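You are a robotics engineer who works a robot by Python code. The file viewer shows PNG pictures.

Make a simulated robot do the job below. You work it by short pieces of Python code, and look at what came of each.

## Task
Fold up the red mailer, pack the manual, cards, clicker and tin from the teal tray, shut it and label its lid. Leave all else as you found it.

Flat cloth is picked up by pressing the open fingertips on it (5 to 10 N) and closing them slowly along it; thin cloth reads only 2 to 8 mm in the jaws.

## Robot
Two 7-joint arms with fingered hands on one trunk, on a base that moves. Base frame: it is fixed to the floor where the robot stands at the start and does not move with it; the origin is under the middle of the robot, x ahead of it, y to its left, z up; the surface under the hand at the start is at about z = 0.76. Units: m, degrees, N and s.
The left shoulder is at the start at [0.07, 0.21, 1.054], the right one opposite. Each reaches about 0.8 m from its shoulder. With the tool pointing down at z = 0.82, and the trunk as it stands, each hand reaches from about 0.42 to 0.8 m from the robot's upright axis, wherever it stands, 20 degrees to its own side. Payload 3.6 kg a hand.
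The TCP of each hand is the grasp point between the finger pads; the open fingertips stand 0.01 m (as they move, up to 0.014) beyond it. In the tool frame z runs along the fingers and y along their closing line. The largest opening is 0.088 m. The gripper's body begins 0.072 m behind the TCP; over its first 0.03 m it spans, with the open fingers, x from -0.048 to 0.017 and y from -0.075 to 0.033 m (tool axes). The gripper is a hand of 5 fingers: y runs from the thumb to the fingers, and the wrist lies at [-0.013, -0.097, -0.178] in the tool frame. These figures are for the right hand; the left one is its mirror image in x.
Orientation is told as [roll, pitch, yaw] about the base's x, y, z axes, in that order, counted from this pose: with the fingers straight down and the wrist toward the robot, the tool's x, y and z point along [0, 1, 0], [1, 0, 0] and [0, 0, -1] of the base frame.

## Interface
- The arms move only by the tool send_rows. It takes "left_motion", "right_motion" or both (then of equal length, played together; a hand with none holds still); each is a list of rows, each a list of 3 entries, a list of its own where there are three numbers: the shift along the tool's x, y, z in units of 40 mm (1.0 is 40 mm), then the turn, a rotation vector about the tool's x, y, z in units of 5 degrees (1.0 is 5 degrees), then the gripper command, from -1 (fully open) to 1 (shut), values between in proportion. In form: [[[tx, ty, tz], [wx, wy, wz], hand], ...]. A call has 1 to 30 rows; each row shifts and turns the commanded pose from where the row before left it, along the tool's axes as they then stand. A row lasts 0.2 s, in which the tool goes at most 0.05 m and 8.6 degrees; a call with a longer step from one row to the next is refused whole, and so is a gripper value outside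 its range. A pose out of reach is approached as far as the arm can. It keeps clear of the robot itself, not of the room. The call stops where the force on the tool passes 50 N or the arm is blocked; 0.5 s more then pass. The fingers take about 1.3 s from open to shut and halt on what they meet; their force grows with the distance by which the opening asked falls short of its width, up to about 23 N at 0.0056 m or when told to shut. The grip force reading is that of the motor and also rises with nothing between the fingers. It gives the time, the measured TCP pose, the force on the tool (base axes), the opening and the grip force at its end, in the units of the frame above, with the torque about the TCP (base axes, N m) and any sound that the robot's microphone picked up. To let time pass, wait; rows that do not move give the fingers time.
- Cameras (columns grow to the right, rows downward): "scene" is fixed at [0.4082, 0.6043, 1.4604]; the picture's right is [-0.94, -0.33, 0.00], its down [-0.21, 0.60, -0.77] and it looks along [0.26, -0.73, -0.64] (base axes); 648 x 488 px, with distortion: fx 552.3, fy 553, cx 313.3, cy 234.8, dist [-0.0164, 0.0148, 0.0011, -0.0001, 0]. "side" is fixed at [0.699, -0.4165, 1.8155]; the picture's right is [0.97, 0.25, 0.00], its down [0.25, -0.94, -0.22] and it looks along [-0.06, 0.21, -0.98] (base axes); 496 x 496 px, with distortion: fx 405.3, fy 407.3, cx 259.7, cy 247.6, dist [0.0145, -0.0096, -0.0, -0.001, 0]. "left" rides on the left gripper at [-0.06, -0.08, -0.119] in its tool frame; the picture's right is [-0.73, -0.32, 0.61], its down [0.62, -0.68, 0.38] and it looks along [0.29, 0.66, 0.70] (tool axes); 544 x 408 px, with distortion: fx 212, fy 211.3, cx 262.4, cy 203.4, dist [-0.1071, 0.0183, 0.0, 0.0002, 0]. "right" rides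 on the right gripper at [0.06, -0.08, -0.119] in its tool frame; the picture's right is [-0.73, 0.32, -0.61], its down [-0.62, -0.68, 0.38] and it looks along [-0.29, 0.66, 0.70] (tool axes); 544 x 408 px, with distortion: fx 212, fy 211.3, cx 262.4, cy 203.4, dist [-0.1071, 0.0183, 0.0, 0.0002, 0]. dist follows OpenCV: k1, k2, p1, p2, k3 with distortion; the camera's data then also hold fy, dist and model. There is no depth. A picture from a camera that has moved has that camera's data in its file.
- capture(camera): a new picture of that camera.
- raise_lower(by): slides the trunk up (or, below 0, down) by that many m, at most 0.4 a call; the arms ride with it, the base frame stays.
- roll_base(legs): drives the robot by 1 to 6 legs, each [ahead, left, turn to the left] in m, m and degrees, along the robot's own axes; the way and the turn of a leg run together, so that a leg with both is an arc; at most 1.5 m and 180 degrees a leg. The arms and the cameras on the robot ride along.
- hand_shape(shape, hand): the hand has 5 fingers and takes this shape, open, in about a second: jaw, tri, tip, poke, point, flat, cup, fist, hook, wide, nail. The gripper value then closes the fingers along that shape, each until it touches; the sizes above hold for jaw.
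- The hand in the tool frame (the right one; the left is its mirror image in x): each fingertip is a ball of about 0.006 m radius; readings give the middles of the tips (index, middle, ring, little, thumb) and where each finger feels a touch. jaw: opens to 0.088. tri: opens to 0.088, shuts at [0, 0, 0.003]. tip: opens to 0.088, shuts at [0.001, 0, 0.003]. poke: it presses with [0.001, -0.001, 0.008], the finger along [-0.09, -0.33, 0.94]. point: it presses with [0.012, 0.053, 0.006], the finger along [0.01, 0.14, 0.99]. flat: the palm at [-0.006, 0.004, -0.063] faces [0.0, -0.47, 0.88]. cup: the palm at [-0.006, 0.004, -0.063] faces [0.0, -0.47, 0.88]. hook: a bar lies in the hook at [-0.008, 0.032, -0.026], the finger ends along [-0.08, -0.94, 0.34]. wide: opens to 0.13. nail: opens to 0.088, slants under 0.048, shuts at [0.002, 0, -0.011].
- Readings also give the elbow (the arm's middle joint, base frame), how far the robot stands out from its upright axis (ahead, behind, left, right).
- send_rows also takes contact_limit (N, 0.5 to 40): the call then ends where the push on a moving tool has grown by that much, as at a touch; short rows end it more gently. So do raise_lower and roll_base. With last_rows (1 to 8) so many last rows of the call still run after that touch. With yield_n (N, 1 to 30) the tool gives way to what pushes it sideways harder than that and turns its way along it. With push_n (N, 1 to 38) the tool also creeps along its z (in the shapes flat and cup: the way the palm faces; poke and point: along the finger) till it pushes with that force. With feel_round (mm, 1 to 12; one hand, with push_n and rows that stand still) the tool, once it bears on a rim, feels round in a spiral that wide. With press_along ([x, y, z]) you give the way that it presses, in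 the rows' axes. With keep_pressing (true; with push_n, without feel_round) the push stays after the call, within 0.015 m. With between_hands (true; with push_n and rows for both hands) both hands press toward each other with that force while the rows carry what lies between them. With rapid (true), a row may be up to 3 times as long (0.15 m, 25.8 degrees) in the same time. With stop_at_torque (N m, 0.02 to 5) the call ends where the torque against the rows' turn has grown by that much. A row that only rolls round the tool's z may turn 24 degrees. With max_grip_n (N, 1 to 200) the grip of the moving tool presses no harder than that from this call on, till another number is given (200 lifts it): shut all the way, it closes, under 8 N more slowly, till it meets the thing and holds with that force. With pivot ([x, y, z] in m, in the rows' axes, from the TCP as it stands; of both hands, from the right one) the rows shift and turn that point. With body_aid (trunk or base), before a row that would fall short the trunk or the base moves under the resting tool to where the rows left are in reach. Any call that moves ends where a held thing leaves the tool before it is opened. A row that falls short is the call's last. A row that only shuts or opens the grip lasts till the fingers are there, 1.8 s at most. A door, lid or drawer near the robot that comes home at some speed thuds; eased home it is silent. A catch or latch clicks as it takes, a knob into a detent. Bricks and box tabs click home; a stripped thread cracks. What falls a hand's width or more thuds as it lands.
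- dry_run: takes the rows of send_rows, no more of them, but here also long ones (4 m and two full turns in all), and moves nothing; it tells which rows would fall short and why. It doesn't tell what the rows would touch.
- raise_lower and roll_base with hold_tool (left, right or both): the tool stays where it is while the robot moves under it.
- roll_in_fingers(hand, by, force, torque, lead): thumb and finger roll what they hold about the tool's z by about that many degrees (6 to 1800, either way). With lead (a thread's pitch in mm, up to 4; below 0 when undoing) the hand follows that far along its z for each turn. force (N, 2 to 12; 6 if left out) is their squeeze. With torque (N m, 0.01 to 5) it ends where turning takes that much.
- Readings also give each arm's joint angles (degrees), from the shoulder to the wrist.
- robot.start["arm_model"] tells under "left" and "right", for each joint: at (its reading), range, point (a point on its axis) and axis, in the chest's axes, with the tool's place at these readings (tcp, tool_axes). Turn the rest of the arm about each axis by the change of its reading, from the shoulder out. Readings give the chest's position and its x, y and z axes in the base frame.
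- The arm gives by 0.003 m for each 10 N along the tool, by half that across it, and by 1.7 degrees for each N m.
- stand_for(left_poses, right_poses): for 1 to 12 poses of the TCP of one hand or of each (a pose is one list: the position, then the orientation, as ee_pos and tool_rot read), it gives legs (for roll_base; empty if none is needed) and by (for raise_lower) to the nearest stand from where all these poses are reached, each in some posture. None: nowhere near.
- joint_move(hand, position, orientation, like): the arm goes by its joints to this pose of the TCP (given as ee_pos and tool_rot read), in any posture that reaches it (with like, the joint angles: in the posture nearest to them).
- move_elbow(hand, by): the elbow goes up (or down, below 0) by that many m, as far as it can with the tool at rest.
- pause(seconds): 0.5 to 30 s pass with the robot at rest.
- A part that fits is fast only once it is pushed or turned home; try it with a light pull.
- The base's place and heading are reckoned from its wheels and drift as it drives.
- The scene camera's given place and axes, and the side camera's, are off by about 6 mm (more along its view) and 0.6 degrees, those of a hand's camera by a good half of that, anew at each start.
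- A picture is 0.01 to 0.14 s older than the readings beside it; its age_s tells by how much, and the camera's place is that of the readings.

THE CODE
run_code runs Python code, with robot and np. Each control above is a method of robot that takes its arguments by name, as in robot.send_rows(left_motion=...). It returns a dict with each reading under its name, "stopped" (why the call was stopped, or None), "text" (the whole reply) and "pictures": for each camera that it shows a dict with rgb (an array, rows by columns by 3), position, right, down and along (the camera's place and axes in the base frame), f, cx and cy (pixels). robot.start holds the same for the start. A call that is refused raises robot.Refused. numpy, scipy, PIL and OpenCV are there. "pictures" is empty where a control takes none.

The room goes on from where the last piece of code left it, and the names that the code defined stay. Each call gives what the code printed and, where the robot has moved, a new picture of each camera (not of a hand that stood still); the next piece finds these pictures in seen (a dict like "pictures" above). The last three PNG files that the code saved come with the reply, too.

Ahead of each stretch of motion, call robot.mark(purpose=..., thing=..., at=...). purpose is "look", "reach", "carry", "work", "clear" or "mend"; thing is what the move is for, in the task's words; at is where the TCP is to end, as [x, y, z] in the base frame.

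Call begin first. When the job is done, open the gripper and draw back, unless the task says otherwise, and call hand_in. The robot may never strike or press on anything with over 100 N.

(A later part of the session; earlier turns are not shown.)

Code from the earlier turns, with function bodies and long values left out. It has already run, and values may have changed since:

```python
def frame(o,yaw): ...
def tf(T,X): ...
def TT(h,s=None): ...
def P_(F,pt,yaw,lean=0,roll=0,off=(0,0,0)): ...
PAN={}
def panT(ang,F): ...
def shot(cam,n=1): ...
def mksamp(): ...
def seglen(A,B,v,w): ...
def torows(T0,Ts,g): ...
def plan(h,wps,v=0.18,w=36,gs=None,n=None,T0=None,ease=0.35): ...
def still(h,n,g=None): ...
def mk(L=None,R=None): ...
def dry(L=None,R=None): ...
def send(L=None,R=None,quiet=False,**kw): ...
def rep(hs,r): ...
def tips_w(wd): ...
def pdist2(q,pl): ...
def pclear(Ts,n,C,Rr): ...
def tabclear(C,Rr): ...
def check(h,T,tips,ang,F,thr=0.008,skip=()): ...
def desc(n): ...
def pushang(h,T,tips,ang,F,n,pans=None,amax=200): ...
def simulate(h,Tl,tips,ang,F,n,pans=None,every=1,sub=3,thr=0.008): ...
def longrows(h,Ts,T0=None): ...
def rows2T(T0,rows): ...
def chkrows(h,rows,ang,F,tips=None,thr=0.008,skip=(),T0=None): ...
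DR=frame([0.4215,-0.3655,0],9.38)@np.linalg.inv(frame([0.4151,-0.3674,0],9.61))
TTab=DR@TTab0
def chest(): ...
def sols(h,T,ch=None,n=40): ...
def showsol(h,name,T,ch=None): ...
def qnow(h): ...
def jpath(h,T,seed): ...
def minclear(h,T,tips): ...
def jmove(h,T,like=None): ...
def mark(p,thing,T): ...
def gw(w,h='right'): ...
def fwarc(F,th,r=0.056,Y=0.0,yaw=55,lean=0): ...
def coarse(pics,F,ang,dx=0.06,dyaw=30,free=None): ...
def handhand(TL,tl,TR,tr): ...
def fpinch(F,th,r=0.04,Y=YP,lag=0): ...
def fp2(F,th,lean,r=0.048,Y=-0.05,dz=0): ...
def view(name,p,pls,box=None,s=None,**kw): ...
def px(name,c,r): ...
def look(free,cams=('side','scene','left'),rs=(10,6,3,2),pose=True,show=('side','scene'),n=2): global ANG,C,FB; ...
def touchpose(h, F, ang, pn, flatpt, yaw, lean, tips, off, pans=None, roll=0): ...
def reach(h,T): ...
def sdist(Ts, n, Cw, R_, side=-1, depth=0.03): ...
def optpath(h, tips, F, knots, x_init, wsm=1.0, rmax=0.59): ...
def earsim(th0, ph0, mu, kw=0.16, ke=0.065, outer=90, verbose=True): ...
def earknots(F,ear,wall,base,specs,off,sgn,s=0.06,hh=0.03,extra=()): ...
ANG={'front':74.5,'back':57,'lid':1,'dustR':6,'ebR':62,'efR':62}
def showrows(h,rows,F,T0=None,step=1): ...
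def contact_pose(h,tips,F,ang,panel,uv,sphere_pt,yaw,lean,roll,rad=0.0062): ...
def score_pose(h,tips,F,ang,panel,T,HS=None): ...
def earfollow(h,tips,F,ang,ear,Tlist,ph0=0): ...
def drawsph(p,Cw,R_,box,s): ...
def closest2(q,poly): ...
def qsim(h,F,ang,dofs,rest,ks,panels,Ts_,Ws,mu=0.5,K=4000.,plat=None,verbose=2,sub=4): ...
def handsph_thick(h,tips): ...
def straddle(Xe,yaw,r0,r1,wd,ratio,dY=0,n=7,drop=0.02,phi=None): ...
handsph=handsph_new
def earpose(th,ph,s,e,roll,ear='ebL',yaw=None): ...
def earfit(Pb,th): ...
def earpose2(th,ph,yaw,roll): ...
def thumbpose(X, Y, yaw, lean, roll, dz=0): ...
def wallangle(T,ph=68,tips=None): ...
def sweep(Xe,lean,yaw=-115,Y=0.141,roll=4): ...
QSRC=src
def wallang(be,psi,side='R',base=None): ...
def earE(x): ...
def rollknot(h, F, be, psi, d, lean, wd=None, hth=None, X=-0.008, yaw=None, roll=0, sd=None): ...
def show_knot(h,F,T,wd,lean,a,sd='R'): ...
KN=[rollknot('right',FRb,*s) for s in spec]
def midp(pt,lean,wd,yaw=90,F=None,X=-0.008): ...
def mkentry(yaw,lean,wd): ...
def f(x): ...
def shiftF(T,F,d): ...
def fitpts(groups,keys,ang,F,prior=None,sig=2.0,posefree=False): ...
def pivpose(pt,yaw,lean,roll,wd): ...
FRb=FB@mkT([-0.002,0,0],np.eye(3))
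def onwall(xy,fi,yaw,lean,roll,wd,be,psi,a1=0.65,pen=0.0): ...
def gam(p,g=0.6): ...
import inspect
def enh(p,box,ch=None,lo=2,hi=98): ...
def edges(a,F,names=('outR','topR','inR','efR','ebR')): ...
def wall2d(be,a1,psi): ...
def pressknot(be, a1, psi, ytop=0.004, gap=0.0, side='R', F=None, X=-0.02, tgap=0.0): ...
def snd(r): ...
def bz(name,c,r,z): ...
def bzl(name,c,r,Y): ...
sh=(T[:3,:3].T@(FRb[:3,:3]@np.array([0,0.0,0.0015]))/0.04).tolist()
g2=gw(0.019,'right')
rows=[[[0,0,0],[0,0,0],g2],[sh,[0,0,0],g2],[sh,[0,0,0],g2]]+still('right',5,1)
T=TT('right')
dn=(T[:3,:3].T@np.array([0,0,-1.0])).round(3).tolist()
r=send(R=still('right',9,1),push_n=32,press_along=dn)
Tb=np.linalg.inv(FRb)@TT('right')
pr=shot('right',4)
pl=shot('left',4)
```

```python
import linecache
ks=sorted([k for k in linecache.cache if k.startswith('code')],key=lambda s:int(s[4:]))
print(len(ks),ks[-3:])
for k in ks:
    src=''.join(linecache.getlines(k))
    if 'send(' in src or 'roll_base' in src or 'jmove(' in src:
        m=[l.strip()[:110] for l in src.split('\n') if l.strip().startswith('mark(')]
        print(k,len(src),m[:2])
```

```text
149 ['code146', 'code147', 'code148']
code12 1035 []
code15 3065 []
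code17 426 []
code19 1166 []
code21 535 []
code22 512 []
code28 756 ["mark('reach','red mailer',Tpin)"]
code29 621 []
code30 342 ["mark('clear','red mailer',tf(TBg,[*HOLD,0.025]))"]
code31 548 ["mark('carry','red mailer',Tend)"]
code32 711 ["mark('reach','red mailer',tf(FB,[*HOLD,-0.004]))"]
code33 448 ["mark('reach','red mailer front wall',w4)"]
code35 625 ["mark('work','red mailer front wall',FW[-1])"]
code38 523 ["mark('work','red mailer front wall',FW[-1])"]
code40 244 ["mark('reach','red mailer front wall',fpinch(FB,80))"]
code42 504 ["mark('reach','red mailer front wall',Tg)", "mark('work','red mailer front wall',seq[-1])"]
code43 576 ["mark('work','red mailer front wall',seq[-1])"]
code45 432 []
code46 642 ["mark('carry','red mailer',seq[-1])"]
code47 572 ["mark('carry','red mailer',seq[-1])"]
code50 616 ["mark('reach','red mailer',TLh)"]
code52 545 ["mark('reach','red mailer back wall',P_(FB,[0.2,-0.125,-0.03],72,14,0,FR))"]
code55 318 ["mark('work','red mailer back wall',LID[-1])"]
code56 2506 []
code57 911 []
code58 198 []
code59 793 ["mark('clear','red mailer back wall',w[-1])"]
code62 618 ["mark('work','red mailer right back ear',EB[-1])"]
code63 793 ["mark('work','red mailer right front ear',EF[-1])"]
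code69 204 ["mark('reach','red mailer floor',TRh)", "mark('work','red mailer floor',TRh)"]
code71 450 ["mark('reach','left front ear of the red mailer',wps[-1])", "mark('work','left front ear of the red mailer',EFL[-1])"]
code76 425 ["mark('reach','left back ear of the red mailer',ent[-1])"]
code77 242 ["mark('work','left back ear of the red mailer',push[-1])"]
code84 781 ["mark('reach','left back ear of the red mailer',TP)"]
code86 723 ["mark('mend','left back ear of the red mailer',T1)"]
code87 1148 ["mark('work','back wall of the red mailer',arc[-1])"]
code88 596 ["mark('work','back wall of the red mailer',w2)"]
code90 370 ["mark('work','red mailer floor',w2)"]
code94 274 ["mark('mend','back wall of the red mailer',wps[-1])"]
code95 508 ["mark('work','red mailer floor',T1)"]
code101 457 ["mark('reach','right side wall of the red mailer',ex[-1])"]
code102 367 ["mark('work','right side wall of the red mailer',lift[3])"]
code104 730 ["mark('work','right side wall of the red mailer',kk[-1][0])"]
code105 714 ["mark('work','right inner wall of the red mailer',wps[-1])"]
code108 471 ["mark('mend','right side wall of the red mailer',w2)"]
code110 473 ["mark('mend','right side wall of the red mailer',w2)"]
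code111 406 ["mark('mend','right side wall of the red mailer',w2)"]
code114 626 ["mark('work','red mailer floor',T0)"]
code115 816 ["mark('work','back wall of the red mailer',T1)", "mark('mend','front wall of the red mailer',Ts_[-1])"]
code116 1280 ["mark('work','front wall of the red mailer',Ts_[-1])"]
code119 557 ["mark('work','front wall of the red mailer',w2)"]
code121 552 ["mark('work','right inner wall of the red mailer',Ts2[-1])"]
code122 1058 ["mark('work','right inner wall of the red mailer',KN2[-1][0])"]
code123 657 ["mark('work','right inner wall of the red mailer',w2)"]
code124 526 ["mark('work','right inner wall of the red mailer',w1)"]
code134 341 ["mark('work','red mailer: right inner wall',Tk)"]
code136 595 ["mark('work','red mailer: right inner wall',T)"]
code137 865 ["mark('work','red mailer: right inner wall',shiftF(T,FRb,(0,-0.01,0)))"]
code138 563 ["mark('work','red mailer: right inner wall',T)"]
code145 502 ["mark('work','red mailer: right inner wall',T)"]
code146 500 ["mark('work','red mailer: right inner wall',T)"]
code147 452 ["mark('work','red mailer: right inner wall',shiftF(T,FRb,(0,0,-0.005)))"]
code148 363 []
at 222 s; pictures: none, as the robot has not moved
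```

```python
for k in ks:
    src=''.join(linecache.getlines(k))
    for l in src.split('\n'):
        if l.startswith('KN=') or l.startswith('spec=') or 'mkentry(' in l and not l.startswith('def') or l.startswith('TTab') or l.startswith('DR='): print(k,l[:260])
for k in KN: show_knot('right',FRb,*k)
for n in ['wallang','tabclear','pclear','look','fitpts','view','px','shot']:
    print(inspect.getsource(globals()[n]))
print(TTab.round(4),DR.round(4))
```

```text
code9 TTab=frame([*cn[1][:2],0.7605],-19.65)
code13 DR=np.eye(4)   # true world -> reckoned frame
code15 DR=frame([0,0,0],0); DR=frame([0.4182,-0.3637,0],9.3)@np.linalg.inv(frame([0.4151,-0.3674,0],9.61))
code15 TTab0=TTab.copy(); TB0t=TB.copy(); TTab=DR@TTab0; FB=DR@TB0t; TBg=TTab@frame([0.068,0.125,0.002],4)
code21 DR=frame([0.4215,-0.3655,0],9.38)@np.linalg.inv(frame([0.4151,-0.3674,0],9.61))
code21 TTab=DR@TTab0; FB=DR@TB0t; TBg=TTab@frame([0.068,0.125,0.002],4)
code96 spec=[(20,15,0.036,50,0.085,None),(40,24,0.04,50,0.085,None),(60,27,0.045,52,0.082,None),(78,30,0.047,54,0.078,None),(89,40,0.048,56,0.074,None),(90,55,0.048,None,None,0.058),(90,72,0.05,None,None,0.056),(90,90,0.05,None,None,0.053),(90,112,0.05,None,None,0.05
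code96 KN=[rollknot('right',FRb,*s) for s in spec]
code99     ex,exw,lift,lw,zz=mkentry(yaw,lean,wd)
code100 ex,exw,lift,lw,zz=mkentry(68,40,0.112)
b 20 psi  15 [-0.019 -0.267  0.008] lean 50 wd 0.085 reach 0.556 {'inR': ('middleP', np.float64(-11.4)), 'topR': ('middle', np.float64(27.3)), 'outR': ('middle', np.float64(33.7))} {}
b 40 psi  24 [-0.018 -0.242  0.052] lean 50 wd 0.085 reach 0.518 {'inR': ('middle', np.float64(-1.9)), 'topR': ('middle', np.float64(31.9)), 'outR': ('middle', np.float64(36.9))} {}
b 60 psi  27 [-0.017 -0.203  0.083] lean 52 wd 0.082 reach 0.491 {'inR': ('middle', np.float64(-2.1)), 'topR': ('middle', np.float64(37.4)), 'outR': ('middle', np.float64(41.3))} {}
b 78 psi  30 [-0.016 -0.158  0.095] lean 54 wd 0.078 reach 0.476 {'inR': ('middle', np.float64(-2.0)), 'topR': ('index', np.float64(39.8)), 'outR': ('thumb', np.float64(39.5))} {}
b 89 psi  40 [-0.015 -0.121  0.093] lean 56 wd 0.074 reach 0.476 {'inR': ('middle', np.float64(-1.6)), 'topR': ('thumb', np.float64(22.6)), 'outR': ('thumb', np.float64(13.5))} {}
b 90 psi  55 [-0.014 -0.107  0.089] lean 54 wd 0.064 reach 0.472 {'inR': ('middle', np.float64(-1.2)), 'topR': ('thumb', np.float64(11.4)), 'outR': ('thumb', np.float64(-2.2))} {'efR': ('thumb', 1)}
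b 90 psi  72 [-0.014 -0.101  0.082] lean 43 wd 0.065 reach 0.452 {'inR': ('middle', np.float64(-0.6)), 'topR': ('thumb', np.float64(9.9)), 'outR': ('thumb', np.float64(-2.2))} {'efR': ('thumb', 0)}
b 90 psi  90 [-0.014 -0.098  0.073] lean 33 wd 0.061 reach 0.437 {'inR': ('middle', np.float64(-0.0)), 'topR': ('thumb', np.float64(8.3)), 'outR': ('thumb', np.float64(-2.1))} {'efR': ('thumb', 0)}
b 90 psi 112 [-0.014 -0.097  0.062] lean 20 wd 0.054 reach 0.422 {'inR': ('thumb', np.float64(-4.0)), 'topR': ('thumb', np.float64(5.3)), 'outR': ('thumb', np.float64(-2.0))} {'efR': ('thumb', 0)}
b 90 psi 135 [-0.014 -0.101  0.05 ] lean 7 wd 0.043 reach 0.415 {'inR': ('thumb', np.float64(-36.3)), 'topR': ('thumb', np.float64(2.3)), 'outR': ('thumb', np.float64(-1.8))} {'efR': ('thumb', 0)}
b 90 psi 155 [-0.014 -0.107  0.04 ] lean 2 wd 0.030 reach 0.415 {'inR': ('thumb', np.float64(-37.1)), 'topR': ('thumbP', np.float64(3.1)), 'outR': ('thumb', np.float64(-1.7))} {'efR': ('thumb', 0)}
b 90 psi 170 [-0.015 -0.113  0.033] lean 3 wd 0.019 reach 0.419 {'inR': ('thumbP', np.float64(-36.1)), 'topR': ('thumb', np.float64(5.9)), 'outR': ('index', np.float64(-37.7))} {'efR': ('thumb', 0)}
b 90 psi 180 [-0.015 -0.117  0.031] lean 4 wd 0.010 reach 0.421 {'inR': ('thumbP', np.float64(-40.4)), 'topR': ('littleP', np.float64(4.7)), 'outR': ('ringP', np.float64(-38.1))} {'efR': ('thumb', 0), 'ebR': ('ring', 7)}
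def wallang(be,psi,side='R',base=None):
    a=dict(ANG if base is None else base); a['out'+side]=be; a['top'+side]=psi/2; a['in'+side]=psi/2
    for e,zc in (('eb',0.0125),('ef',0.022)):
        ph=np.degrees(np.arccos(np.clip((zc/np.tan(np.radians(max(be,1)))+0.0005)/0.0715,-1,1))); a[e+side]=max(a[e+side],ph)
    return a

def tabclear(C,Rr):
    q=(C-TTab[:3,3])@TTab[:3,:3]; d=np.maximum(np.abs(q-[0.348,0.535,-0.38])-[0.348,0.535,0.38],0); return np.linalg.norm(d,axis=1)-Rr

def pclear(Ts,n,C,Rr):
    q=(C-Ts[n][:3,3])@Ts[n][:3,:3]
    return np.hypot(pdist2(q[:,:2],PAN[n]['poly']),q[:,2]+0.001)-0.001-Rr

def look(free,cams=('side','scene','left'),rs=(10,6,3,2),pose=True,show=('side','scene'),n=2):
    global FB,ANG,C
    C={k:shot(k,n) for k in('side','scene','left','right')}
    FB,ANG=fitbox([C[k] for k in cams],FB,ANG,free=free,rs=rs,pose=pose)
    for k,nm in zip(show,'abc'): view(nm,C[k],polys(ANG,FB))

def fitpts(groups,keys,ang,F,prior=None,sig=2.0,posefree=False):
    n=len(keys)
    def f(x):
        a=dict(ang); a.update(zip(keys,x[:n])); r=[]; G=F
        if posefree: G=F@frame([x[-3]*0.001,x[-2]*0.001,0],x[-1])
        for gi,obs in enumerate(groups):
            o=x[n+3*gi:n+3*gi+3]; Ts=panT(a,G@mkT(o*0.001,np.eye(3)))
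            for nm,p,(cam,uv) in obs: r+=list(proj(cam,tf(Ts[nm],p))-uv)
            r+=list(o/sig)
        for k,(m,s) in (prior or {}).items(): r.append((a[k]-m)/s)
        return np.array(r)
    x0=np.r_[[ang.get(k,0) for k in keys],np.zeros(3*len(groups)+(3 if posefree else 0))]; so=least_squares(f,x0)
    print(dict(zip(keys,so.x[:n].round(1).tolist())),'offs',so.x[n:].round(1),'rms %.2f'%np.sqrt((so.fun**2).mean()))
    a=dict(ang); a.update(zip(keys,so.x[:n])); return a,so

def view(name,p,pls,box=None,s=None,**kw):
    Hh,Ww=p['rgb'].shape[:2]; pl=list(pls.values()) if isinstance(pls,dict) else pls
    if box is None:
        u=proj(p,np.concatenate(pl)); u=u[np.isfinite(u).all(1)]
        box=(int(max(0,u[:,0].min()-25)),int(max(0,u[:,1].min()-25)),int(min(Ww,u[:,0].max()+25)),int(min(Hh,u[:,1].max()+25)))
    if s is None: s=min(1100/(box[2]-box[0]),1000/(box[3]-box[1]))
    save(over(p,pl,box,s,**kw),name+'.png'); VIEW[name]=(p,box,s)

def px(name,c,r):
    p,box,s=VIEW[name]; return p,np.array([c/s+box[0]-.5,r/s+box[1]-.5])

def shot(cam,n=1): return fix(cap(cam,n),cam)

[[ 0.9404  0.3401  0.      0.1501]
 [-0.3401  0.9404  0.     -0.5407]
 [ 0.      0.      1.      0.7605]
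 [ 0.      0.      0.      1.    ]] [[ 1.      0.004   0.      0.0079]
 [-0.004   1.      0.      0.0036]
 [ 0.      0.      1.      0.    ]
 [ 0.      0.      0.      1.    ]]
at 222 s; pictures: none, as the robot has not moved
```

```python
ANG.update(outR=90,topR=90,inR=90,efR=90,ebR=90,front=85,back=85,efL=62,ebL=66,outL=0,topL=0,inL=0)
FB=FRb@frame([0.001,0.007,0],-0.6)
look(['lid','back','efL','ebL','dustL'],cams=('side','scene','left'),show=('side','scene'))
print((np.linalg.inv(TTab)@FB).round(4),(np.linalg.inv(FRb)@FB).round(4),ANG)
```

```text
fit n [199, 257, 63] mad 0.59 pos [ 0.2743 -0.4567  0.7625] yaw -23.15 {'front': 85.0, 'back': 84.5, 'lid': 0.3, 'dustR': 4.0, 'ebR': 90.0, 'efR': 90.0, 'efL': 72.8, 'ebL': 74.7, 'outR': 90.0, 'topR': 90.0, 'inR': 90.0, 'outL': 0.0, 'topL': 0.0, 'inL': 0.0, 'dustL': -2.1}
[[ 0.9984  0.057   0.      0.0882]
 [-0.057   0.9984  0.      0.1213]
 [ 0.      0.      1.      0.002 ]
 [ 0.      0.      0.      1.    ]] [[ 0.9996  0.0281  0.     -0.0004]
 [-0.0281  0.9996  0.      0.0077]
 [ 0.      0.      1.      0.    ]
 [ 0.      0.      0.      1.    ]] {'front': 85, 'back': np.float64(84.50632382713059), 'lid': np.float64(0.34530787484565734), 'dustR': 4, 'ebR': 90, 'efR': 90, 'efL': np.float64(72.82166534091462), 'ebL': np.float64(74.71213682408617), 'outR': 90, 'topR': 90, 'inR': 90, 'outL': 0, 'topL': 0, 'inL': 0, 'dustL': np.float64(-2.148205116408048)}
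at 222 s; pictures: a.png, b.png
```

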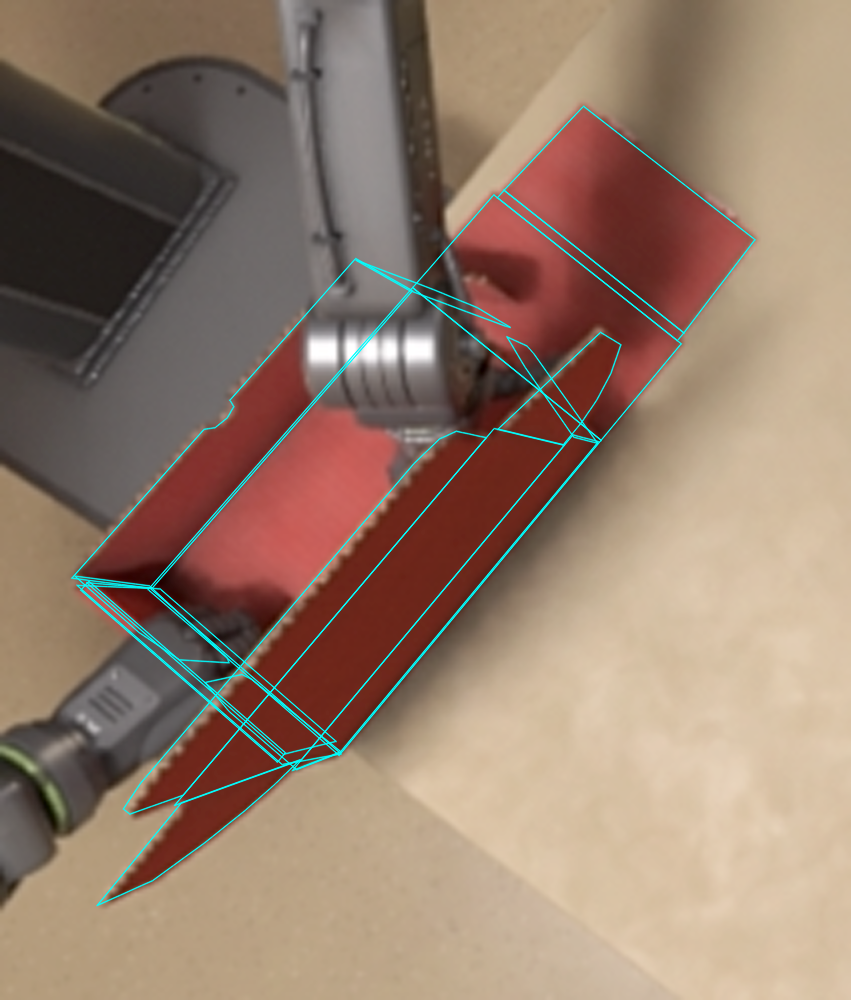

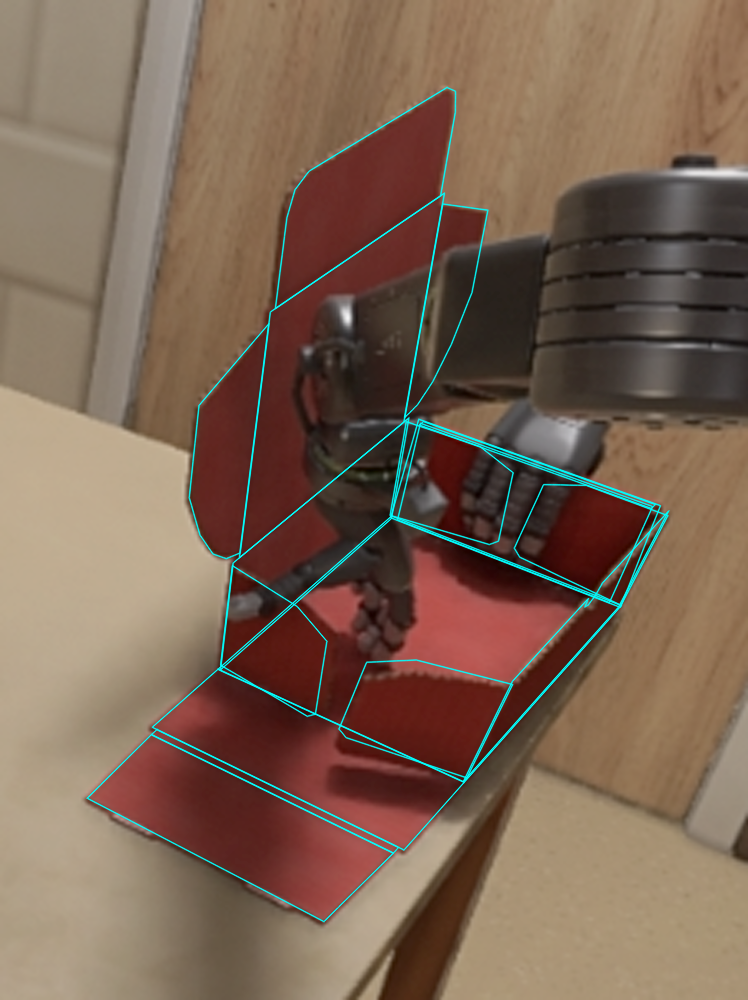

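```python
ANG.update(efL=62,ebL=64,back=85,dustL=0,lid=0)
def midL(F,pt,lean,wd,yaw=-90,X=-0.008,roll=0):
    tp=tips_w(wd); return P_(F,[X,pt[0],pt[1]],yaw,lean,roll,[0,tp[1][1],tp[1][2]])
def tclear(h,T,wd):
    C_,R_,N_=handsph(h,tips_w(wd)); d=tabclear(tf(T,C_),R_); i=d.argmin(); return d[i],str(N_[i])
def entryL(F,yaw,lean,wd,X,Y=0.243):
    for z in np.arange(-0.015,-0.08,-0.001):
        T=midL(F,(Y,z),lean,wd,yaw,X); c=check('left',T,tips_w(wd),ANG,F,0.005)
        c.pop('table',None)
        if not c: return z,T
    return None,None
for (xt,yt,yw) in [(0.075,0.13,20),(0.065,0.13,20),(0.06,0.125,24),(0.07,0.125,28)]:
    F=TTab@frame([xt,yt,0.002],yw)
    for yaw,lean,wd,X in [(-68,40,0.112,-0.012),(-68,40,0.112,-0.03),(-80,40,0.112,-0.03),(-80,50,0.085,-0.03),(-90,50,0.085,-0.03),(-80,55,0.10,-0.025)]:
        z,T=entryL(F,yaw,lean,wd,X)
        print((xt,yt,yw),(yaw,lean,wd,X),round(z,3),np.round(tclear('left',T,wd)[0],3),tclear('left',T,wd)[1],'reach %.3f'%reach('left',T))
    Ft=np.linalg.inv(TTab)@F
    print('  corners',tf(Ft,np.array([[-0.0818,0.1222,0],[0.0818,0.1222,0],[0.0818,-0.1222,0],[-0.0818,-0.1222,0]]))[:,:2].round(3).tolist())
```

```text
(0.075, 0.13, 20) (-68, 40, 0.112, -0.012) -0.042 -0.004 little reach 0.504
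(0.075, 0.13, 20) (-68, 40, 0.112, -0.03) -0.042 0.013 little reach 0.496
(0.075, 0.13, 20) (-80, 40, 0.112, -0.03) -0.042 0.006 little reach 0.521
(0.075, 0.13, 20) (-80, 50, 0.085, -0.03) -0.043 0.007 little reach 0.542
(0.075, 0.13, 20) (-90, 50, 0.085, -0.03) -0.043 0.002 little reach 0.563
(0.075, 0.13, 20) (-80, 55, 0.1, -0.025) -0.038 0.002 little reach 0.565
  corners [[-0.044, 0.217], [0.11, 0.273], [0.194, 0.043], [0.04, -0.013]]
(0.065, 0.13, 20) (-68, 40, 0.112, -0.012) -0.042 0.006 little reach 0.501
(0.065, 0.13, 20) (-68, 40, 0.112, -0.03) -0.042 0.023 little reach 0.494
(0.065, 0.13, 20) (-80, 40, 0.112, -0.03) -0.042 0.016 little reach 0.518
(0.065, 0.13, 20) (-80, 50, 0.085, -0.03) -0.043 0.017 little reach 0.539
(0.065, 0.13, 20) (-90, 50, 0.085, -0.03) -0.043 0.012 little reach 0.559
(0.065, 0.13, 20) (-80, 55, 0.1, -0.025) -0.038 0.012 little reach 0.561
  corners [[-0.054, 0.217], [0.1, 0.273], [0.184, 0.043], [0.03, -0.013]]
(0.06, 0.125, 24) (-68, 40, 0.112, -0.012) -0.042 0.029 little reach 0.483
(0.06, 0.125, 24) (-68, 40, 0.112, -0.03) -0.042 0.045 little reach 0.476
(0.06, 0.125, 24) (-80, 40, 0.112, -0.03) -0.042 0.038 little reach 0.498
(0.06, 0.125, 24) (-80, 50, 0.085, -0.03) -0.043 0.039 little reach 0.520
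(0.06, 0.125, 24) (-90, 50, 0.085, -0.03) -0.043 0.033 little reach 0.538
(0.06, 0.125, 24) (-80, 55, 0.1, -0.025) -0.038 0.035 little reach 0.543
  corners [[-0.064, 0.203], [0.085, 0.27], [0.184, 0.047], [0.035, -0.02]]
(0.07, 0.125, 28) (-68, 40, 0.112, -0.012) -0.042 0.035 ring reach 0.471
(0.07, 0.125, 28) (-68, 40, 0.112, -0.03) -0.042 0.051 ring reach 0.465
(0.07, 0.125, 28) (-80, 40, 0.112, -0.03) -0.042 0.045 little reach 0.485
(0.07, 0.125, 28) (-80, 50, 0.085, -0.03) -0.043 0.046 little reach 0.508
(0.07, 0.125, 28) (-90, 50, 0.085, -0.03) -0.043 0.04 little reach 0.525
(0.07, 0.125, 28) (-80, 55, 0.1, -0.025) -0.038 0.042 little reach 0.531
  corners [[-0.06, 0.194], [0.085, 0.271], [0.2, 0.056], [0.055, -0.021]]
at 222 s; pictures: none, as the robot has not moved
```

```python
FBn=TTab@frame([0.07,0.135,0.002],24)
def thR(F,X,Y,yaw,lean,roll,wd,dz=0):
    return P_(F,[X,Y,0.0055+dz],yaw,lean,roll,tips_w(wd)[4])
def earstate(F,seq,ph={'efL':62,'ebL':64},verbose=True):
    ph=dict(ph); out=[]
    for T,wd in seq:
        C_,R_,N_=handsph('right',tips_w(wd)); Cw=tf(T,C_); a=dict(ANG); txt=''
        for ear in ('efL','ebL'):
            p=ph[ear]
            while p<150:
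                a[ear]=p; Ts=panT(a,F); d=pclear(Ts,ear,Cw,R_)
                if d.min()>0: break
                p+=0.5
            ph[ear]=p; j=d.argmin(); q=tf(np.linalg.inv(Ts[ear]),Cw[j]); d2=pdist2(q[None,:2],PAN[ear]['poly'])[0]
            txt+=' %s %.0f %s gap%.0f off%.0f z%.3f|'%(ear,p,N_[j],d[j]*1000,np.degrees(np.arctan2(d2,-(q[2]+0.001))),tf(np.linalg.inv(F),Cw[j])[2])
        for be in range(0,92):
            b=dict(a); b['outL']=be; Ts=panT(b,F)
            if pclear(Ts,'outL',Cw,R_).min()<0.002: break
        tp=tf(np.linalg.inv(F)@T,tips_w(wd))
        c=check('right',T,tips_w(wd),a,F,0.006,skip=('efL','ebL','base'))
        if verbose: print('wd %.3f'%wd,txt,'bemax',be,'mid',tp[1].round(3),'lit',tp[3].round(3),'r %.3f'%reach('right',T),c)
        out.append((dict(ph),be))
    return out
for roll in (0,-12,12):
    print('roll',roll)
    seq=[(thR(FBn,-0.016,0.05,90,le,roll,wd),wd) for le,wd in [(8,0.128),(10,0.115),(12,0.10),(15,0.085),(18,0.072),(22,0.06),(26,0.052)]]
    earstate(FBn,seq)
```

```text
roll 0
wd 0.128  efL 104 palm gap0 off52 z0.080| ebL 102 palm gap0 off60 z0.080| bemax 13 mid [-0.008  0.189  0.023] lit [0.021 0.18  0.042] r 0.498 {'table': ('thumb', 1)}
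wd 0.115  efL 104 palm gap1 off75 z0.084| ebL 102 palm gap1 off64 z0.082| bemax 18 mid [-0.008  0.176  0.026] lit [0.021 0.167 0.044] r 0.496 {'table': ('thumb', 1)}
wd 0.100  efL 104 indexP gap3 off31 z0.077| ebL 107 littleP gap0 off55 z0.078| bemax 26 mid [-0.007  0.16   0.027] lit [0.02  0.153 0.045] r 0.494 {'table': ('thumb', 1)}
wd 0.085  efL 104 indexP gap0 off70 z0.079| ebL 107 littleP gap0 off75 z0.079| bemax 40 mid [-0.007  0.144  0.029] lit [0.02  0.138 0.046] r 0.493 {'table': ('thumb', 1)}
wd 0.072  efL 110 indexP gap0 off56 z0.077| ebL 110 littleP gap0 off51 z0.076| bemax 59 mid [-0.007  0.131  0.03 ] lit [0.02  0.124 0.047] r 0.496 {'table': ('thumb', 1)}
wd 0.060  efL 116 indexP gap0 off44 z0.075| ebL 114 littleP gap0 off57 z0.076| bemax 82 mid [-0.007  0.118  0.031] lit [0.02  0.11  0.047] r 0.500 {'table': ('thumb', 1)}
wd 0.052  efL 120 indexP gap0 off35 z0.073| ebL 119 little gap0 off24 z0.071| bemax 91 mid [-0.007  0.108  0.033] lit [0.02  0.101 0.047] r 0.506 {'front': ('cam', 1), 'table': ('thumb', 1)}
roll -12
wd 0.128  efL 136 thumb gap0 off33 z0.028| ebL 91 littleP gap0 off49 z0.073| bemax 13 mid [-0.008  0.189  0.025] lit [0.017 0.179 0.049] r 0.469 {'table': ('thumb', 1)}
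wd 0.115  efL 140 thumbP gap1 off0 z0.063| ebL 91 littleP gap2 off83 z0.078| bemax 19 mid [-0.008  0.175  0.028] lit [0.017 0.166 0.051] r 0.466 {'table': ('thumb', 1)}
wd 0.100  efL 144 thumbP gap0 off15 z0.067| ebL 91 littleP gap3 off70 z0.078| bemax 26 mid [-0.007  0.16   0.029] lit [0.016 0.151 0.052] r 0.463 {'table': ('thumb', 1)}
wd 0.085  efL 146 thumbP gap0 off52 z0.069| ebL 92 little gap0 off31 z0.071| bemax 40 mid [-0.007  0.144  0.031] lit [0.016 0.136 0.053] r 0.462 {'table': ('thumb', 1)}
wd 0.072  efL 146 thumbP gap4 off79 z0.068| ebL 100 little gap0 off13 z0.068| bemax 59 mid [-0.007  0.13   0.032] lit [0.016 0.122 0.053] r 0.464 {'front': ('cam', 6), 'table': ('thumb', 1)}
wd 0.060  efL 146 thumbP gap10 off95 z0.066| ebL 110 little gap0 off23 z0.069| bemax 83 mid [-0.007  0.117  0.033] lit [0.016 0.108 0.054] r 0.469 {'front': ('cam', 0), 'table': ('thumb', 1)}
wd 0.052  efL 146 indexP gap11 off41 z0.082| ebL 116 little gap0 off5 z0.065| bemax 91 mid [-0.007  0.108  0.034] lit [0.016 0.098 0.054] r 0.475 {'front': ('cam', -4), 'table': ('thumb', 1)}
roll 12
wd 0.128  efL 94 palm gap0 off79 z0.078| ebL 126 palm gap0 off53 z0.082| bemax 11 mid [-0.009  0.19   0.022] lit [0.024 0.181 0.034] r 0.531 {'table': ('thumb', 1)}
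wd 0.115  efL 94 palm gap2 off75 z0.080| ebL 126 palm gap0 off57 z0.082| bemax 16 mid [-0.008  0.176  0.024] lit [0.024 0.169 0.036] r 0.529 {'table': ('thumb', 1)}
wd 0.100  efL 94 indexP gap1 off60 z0.075| ebL 126 palm gap1 off65 z0.083| bemax 23 mid [-0.008  0.16   0.025] lit [0.023 0.154 0.037] r 0.528 {'table': ('thumb', 1)}
wd 0.085  efL 98 indexP gap0 off44 z0.073| ebL 126 palm gap1 off57 z0.083| bemax 37 mid [-0.008  0.145  0.027] lit [0.023 0.14  0.039] r 0.529 {'table': ('thumb', 1)}
wd 0.072  efL 103 indexP gap0 off69 z0.075| ebL 131 littleP gap0 off19 z0.074| bemax 56 mid [-0.008  0.131  0.028] lit [0.023 0.126 0.039] r 0.531 {'table': ('thumb', 1)}
wd 0.060  efL 110 indexP gap0 off50 z0.073| ebL 136 littleP gap0 off43 z0.074| bemax 81 mid [-0.007  0.118  0.03 ] lit [0.022 0.113 0.04 ] r 0.535 {'table': ('thumb', 1)}
wd 0.052  efL 114 indexP gap0 off34 z0.071| ebL 138 littleP gap0 off45 z0.073| bemax 91 mid [-0.007  0.109  0.031] lit [0.022 0.104 0.04 ] r 0.540 {'table': ('thumb', 1)}
at 222 s; pictures: none, as the robot has not moved
```

```python
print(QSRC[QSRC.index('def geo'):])
def wallsE(x):
    e=0
    for v in x[2:4]:
        e+=0.5*60*min(v-np.radians(85),0)**2+0.5*60*max(v-np.radians(91),0)**2
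    return e
def hookR(F,Ytip,ztip,lean,wd,roll=0,Xc=0.0,yaw=90):
    tp=tips_w(wd); return P_(F,[Xc,Ytip,ztip],yaw,lean,roll,[-0.016,tp[1][1],tp[1][2]])
for wd,lean,roll in [(0.04,0,0),(0.04,-10,0),(0.06,-8,0),(0.03,5,0),(0.06,5,0)]:
    print('wd',wd,'lean',lean,'roll',roll)
    seq=[(hookR(FBn,Y,z,lean,wd,roll),wd) for Y,z in [(0.17,0.05),(0.167,0.03),(0.15,0.024),(0.135,0.021),(0.12,0.02),(0.11,0.02)]]
    earstate(FBn,seq)
```

```text
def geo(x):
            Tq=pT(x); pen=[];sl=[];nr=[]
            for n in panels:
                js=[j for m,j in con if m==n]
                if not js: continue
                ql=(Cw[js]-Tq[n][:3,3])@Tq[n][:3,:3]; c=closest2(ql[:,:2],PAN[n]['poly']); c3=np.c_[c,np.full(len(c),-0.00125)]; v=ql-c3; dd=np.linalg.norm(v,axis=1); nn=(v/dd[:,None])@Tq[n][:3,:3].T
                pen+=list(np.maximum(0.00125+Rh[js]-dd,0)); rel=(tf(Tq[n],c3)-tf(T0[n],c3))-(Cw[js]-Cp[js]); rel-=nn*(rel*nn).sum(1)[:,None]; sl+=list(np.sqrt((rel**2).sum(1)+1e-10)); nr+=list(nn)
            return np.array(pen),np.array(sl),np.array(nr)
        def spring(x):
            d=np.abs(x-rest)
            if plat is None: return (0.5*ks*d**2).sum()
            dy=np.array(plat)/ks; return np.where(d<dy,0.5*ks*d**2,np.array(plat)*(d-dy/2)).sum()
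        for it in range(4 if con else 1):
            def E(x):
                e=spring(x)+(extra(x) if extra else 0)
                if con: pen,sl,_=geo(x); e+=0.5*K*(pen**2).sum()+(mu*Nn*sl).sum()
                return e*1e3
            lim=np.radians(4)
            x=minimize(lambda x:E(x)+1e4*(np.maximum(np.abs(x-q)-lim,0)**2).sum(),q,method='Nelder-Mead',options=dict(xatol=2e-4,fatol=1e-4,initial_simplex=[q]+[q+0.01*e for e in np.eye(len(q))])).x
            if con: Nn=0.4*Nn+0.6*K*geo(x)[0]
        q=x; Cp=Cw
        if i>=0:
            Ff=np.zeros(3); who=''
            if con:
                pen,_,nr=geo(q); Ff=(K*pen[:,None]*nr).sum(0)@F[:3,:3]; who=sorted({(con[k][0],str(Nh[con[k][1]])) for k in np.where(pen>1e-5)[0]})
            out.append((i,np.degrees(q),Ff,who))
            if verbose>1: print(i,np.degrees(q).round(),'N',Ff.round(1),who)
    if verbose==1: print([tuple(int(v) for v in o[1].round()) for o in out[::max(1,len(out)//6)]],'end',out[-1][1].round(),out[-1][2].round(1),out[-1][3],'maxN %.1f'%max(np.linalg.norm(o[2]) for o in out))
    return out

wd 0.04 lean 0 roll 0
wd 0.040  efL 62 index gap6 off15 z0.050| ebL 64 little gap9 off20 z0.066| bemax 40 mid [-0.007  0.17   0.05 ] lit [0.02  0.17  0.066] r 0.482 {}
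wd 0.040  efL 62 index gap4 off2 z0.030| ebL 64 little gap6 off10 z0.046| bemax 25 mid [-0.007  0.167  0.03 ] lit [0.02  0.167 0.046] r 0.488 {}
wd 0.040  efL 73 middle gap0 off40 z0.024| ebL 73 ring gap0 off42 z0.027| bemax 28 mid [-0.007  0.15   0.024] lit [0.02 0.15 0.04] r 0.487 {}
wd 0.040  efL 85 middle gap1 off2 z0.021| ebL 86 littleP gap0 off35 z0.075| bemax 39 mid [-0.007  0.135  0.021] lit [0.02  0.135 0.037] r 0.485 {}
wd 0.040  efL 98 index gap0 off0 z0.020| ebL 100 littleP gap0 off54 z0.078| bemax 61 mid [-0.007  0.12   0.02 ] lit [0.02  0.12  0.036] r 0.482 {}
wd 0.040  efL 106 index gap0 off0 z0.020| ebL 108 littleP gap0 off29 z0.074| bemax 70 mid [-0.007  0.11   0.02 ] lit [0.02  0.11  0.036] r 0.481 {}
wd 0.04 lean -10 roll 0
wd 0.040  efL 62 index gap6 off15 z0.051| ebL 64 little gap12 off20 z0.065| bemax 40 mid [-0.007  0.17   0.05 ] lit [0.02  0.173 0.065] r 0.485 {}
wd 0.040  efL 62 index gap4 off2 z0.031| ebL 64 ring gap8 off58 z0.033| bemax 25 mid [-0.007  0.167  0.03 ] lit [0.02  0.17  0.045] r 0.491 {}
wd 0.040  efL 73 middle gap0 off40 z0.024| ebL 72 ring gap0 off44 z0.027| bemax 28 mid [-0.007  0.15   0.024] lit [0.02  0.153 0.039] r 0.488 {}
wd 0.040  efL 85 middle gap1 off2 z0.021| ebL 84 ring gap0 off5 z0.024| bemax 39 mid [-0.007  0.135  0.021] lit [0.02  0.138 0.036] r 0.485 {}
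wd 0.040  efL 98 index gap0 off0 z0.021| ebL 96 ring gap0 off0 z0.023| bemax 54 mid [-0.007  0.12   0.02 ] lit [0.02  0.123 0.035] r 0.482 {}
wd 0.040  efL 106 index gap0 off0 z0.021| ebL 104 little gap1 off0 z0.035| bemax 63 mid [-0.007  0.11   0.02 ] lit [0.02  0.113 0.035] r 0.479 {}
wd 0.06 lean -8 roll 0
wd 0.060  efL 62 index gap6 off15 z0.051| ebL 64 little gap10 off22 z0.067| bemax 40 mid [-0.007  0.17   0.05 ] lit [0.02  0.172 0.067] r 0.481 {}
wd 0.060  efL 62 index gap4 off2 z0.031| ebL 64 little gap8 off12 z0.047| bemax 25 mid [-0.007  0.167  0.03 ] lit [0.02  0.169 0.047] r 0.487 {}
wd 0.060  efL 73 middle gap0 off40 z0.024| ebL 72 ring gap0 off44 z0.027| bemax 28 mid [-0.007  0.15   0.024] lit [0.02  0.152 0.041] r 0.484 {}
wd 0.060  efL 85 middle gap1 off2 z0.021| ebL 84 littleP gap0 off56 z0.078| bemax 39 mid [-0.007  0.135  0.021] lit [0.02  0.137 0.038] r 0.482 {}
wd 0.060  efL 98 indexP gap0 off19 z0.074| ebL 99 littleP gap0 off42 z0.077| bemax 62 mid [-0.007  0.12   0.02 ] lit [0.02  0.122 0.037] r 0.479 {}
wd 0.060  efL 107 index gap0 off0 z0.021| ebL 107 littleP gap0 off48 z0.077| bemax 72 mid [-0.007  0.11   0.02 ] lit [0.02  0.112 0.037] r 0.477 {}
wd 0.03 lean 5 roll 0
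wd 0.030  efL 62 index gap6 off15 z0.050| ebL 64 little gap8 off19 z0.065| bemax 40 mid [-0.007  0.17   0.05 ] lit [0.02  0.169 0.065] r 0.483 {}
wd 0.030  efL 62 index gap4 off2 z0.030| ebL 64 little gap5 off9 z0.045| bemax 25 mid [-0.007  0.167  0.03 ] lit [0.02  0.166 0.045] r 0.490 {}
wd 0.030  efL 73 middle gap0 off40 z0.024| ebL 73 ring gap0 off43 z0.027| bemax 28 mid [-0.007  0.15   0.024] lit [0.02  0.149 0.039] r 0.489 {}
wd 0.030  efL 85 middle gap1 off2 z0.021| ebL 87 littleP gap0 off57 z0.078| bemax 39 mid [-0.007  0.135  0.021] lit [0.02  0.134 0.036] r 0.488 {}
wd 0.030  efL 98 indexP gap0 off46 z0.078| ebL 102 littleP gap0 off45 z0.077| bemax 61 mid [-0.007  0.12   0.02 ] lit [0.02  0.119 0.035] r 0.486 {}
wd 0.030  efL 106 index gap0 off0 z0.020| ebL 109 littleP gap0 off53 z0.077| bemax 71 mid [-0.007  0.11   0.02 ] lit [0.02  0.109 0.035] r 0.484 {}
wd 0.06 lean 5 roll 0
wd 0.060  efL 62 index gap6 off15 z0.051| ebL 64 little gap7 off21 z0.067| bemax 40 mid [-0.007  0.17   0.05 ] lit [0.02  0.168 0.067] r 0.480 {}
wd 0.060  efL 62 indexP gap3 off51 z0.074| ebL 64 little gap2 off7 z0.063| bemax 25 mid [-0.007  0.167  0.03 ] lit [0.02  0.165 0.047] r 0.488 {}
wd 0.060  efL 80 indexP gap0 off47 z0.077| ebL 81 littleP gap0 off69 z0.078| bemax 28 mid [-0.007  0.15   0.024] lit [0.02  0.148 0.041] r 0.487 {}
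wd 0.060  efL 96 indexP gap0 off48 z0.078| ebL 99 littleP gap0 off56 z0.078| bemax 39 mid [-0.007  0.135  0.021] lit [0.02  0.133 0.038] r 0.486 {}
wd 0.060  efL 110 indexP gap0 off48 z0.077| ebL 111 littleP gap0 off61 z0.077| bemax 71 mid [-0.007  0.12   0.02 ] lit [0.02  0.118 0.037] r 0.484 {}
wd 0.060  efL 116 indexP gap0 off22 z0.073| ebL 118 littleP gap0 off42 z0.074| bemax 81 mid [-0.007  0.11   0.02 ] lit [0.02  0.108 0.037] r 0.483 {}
at 222 s; pictures: none, as the robot has not moved
```

```python
import time
t0=time.time()
A5=dict(ANG)
for wd,lean,dz in [(0.035,6,0),(0.035,6,0.004),(0.045,3,0)]:
    print(wd,lean,dz)
    pts=[(0.168,0.04),(0.166,0.024),(0.157,0.02),(0.148,0.018),(0.139,0.0165),(0.13,0.015),(0.12,0.0135),(0.112,0.012),(0.108,0.010),(0.108,0.006)]
    Ts_=[hookR(FBn,Y,z+(dz if z>0.011 else 0),lean,wd) for Y,z in pts]
    o=qsim('right',FBn,A5,['efL','ebL','front','back'],[62,64,73,60],[0.06,0.06,0.22,0.22],['efL','ebL'],Ts_,[wd]*len(Ts_),mu=0.6,sub=3,extra=wallsE)
print(time.time()-t0)
```

```text
0.035 6 0
0 [62. 64. 85. 85.] N [0. 0. 0.] []
1 [62. 64. 85. 85.] N [0. 0. 0.] []
2 [67. 70. 85. 85.] N [-0.   0.7  0.6] [('ebL', 'littleP'), ('efL', 'indexP')]
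3 [76. 81. 85. 85.] N [-0.2  1.2  1.3] [('ebL', 'littleP'), ('efL', 'indexP')]
4 [86. 91. 85. 85.] N [-0.2  1.3  0.8] [('ebL', 'littleP'), ('efL', 'indexP')]
5 [ 95. 100.  85.  85.] N [-0.2  1.7  2. ] [('ebL', 'littleP'), ('efL', 'indexP')]
6 [105. 109.  85.  85.] N [-0.2  1.3  1.5] [('ebL', 'littleP'), ('efL', 'indexP')]
7 [112. 116.  85.  85.] N [-0.2  1.3  1.4] [('ebL', 'littleP'), ('efL', 'indexP')]
8 [116. 120.  85.  85.] N [-0.3  1.5  1.2] [('ebL', 'littleP'), ('efL', 'indexP')]
9 [119. 122.  86.  85.] N [1.1 1.9 2.5] [('ebL', 'littleP'), ('efL', 'palm')]
0.035 6 0.004
0 [62. 64. 85. 85.] N [0. 0. 0.] []
1 [62. 64. 85. 85.] N [0. 0. 0.] []
2 [66. 68. 85. 85.] N [-0.   0.1 -0. ] [('ebL', 'little'), ('efL', 'index')]
3 [75. 77. 85. 85.] N [0.  0.7 0.4] [('ebL', 'littleP'), ('efL', 'middle')]
4 [83. 87. 85. 85.] N [-0.3  1.3  1.3] [('ebL', 'littleP'), ('efL', 'indexP')]
5 [93. 96. 85. 85.] N [-0.   1.5  1.1] [('ebL', 'littleP'), ('efL', 'indexP')]
6 [102. 106.  85.  85.] N [-0.3  1.3  1.4] [('ebL', 'littleP'), ('efL', 'indexP')]
7 [110. 113.  85.  85.] N [-0.3  1.3  1.4] [('ebL', 'littleP'), ('efL', 'indexP')]
8 [116. 120.  85.  85.] N [-0.4  1.7  1.3] [('ebL', 'littleP'), ('efL', 'indexP')]
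9 [119. 122.  86.  85.] N [1.1 1.9 2.5] [('ebL', 'littleP'), ('efL', 'palm')]
0.045 3 0
0 [62. 64. 85. 85.] N [0. 0. 0.] []
1 [62. 64. 85. 85.] N [0. 0. 0.] []
2 [68. 71. 85. 85.] N [-0.1  1.1  1.1] [('ebL', 'littleP'), ('efL', 'indexP')]
3 [78. 82. 85. 85.] N [-0.1  1.   0.9] [('ebL', 'littleP'), ('efL', 'indexP')]
4 [87. 92. 85. 85.] N [-0.3  1.4  1.1] [('ebL', 'littleP'), ('efL', 'indexP')]
5 [ 96. 101.  85.  85.] N [0.1 1.7 1.7] [('ebL', 'littleP'), ('efL', 'indexP')]
6 [106. 110.  86.  85.] N [-0.1  1.3  1.4] [('ebL', 'littleP'), ('efL', 'indexP')]
7 [113. 117.  85.  85.] N [-0.1  1.3  1.3] [('ebL', 'littleP'), ('efL', 'indexP')]
8 [117. 120.  85.  85.] N [-0.4  1.6  1.6] [('ebL', 'littleP'), ('efL', 'indexP')]
9 [119. 123.  86.  85.] N [1.3 2.1 3.1] [('ebL', 'littleP'), ('efL', 'palm')]
47.37954330444336
at 222 s; pictures: none, as the robot has not moved
```

```python
handsph_old=handsph
def handsph(h,tips):
    C_,R_,N_=handsph_old(h,tips); C_=C_.copy(); nrm=np.array([0,-0.47,0.88])
    C_[N_=='palm']-=0.006*nrm
    for f in ('indexP','middleP','ringP','littleP'):
        idx=np.where(N_==f)[0]
        for k,i in enumerate(idx): C_[i]-=0.004*max(0,1-k/5)*nrm
    return C_,R_,N_
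for roll,Y0 in ((6,0.06),(10,0.06),(6,0.07)):
    print('roll',roll,'Y0',Y0)
    if Y0==0.06: sq=[(20,0.112),(21,0.10),(22,0.088),(23,0.075),(24,0.062),(25,0.05)]
    else: sq=[(22,0.102),(23,0.09),(24,0.078),(24,0.065),(24,0.052),(24,0.04)]
    seq=[(thR(FBn,-0.017,Y0,90,le,roll,wd),wd) for le,wd in sq]
    earstate(FBn,seq)
```

```text
roll 6 Y0 0.06
wd 0.112  efL 64 index gap0 off53 z0.072| ebL 90 littleP gap0 off93 z0.082| bemax 33 mid [-0.009  0.178  0.046] lit [0.022 0.168 0.059] r 0.515 {'table': ('thumb', 1)}
wd 0.100  efL 74 indexP gap0 off95 z0.077| ebL 94 littleP gap0 off65 z0.080| bemax 37 mid [-0.009  0.166  0.043] lit [0.021 0.157 0.057] r 0.515 {'table': ('thumb', 1)}
wd 0.088  efL 87 indexP gap0 off49 z0.076| ebL 99 littleP gap0 off51 z0.079| bemax 43 mid [-0.008  0.154  0.04 ] lit [0.021 0.146 0.054] r 0.515 {'table': ('thumb', 1)}
wd 0.075  efL 94 indexP gap0 off36 z0.075| ebL 107 littleP gap0 off75 z0.080| bemax 51 mid [-0.008  0.141  0.037] lit [0.021 0.134 0.051] r 0.517 {'table': ('thumb', 1)}
wd 0.062  efL 104 indexP gap0 off50 z0.076| ebL 116 littleP gap0 off58 z0.078| bemax 65 mid [-0.008  0.129  0.034] lit [0.02  0.122 0.046] r 0.519 {'table': ('thumb', 1)}
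wd 0.050  efL 112 indexP gap0 off33 z0.073| ebL 122 littleP gap0 off47 z0.075| bemax 82 mid [-0.008  0.117  0.03 ] lit [0.02  0.112 0.042] r 0.521 {'table': ('thumb', 1)}
roll 10 Y0 0.06
wd 0.112  efL 64 index gap0 off29 z0.068| ebL 102 littleP gap0 off39 z0.080| bemax 33 mid [-0.009  0.178  0.045] lit [0.022 0.169 0.057] r 0.527 {'table': ('thumb', 1)}
wd 0.100  efL 74 index gap0 off34 z0.071| ebL 106 littleP gap0 off68 z0.082| bemax 37 mid [-0.009  0.166  0.043] lit [0.022 0.158 0.054] r 0.527 {'table': ('thumb', 1)}
wd 0.088  efL 86 indexP gap0 off65 z0.076| ebL 108 littleP gap0 off48 z0.080| bemax 42 mid [-0.008  0.154  0.04 ] lit [0.021 0.147 0.052] r 0.527 {'table': ('thumb', 1)}
wd 0.075  efL 94 indexP gap0 off43 z0.075| ebL 116 littleP gap0 off76 z0.081| bemax 51 mid [-0.008  0.141  0.037] lit [0.021 0.135 0.048] r 0.529 {'table': ('thumb', 1)}
wd 0.062  efL 102 indexP gap0 off65 z0.076| ebL 122 littleP gap0 off68 z0.079| bemax 64 mid [-0.008  0.129  0.033] lit [0.021 0.123 0.044] r 0.531 {'table': ('thumb', 1)}
wd 0.050  efL 110 indexP gap0 off43 z0.073| ebL 128 littleP gap0 off64 z0.077| bemax 81 mid [-0.008  0.118  0.029] lit [0.021 0.113 0.04 ] r 0.533 {'table': ('thumb', 1)}
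roll 6 Y0 0.07
wd 0.102  efL 64 index gap0 off32 z0.069| ebL 76 littleP gap0 off69 z0.078| bemax 34 mid [-0.009  0.177  0.046] lit [0.021 0.168 0.059] r 0.517 {'table': ('thumb', 1)}
wd 0.090  efL 74 index gap0 off27 z0.071| ebL 88 littleP gap0 off69 z0.080| bemax 37 mid [-0.008  0.165  0.043] lit [0.021 0.157 0.057] r 0.517 {'table': ('thumb', 1)}
wd 0.078  efL 84 indexP gap0 off56 z0.076| ebL 96 littleP gap0 off55 z0.079| bemax 43 mid [-0.008  0.153  0.04 ] lit [0.021 0.146 0.053] r 0.518 {'table': ('thumb', 1)}
wd 0.065  efL 94 indexP gap0 off51 z0.077| ebL 107 littleP gap0 off80 z0.081| bemax 49 mid [-0.008  0.142  0.035] lit [0.02  0.135 0.048] r 0.519 {'table': ('thumb', 1)}
wd 0.052  efL 103 indexP gap0 off61 z0.077| ebL 116 littleP gap0 off51 z0.078| bemax 60 mid [-0.008  0.13   0.03 ] lit [0.02  0.124 0.042] r 0.520 {'table': ('thumb', 1)}
wd 0.040  efL 110 indexP gap0 off36 z0.074| ebL 122 littleP gap0 off36 z0.075| bemax 78 mid [-0.008  0.119  0.025] lit [0.02  0.114 0.037] r 0.521 {'table': ('thumb', 1)}
at 222 s; pictures: none, as the robot has not moved
```

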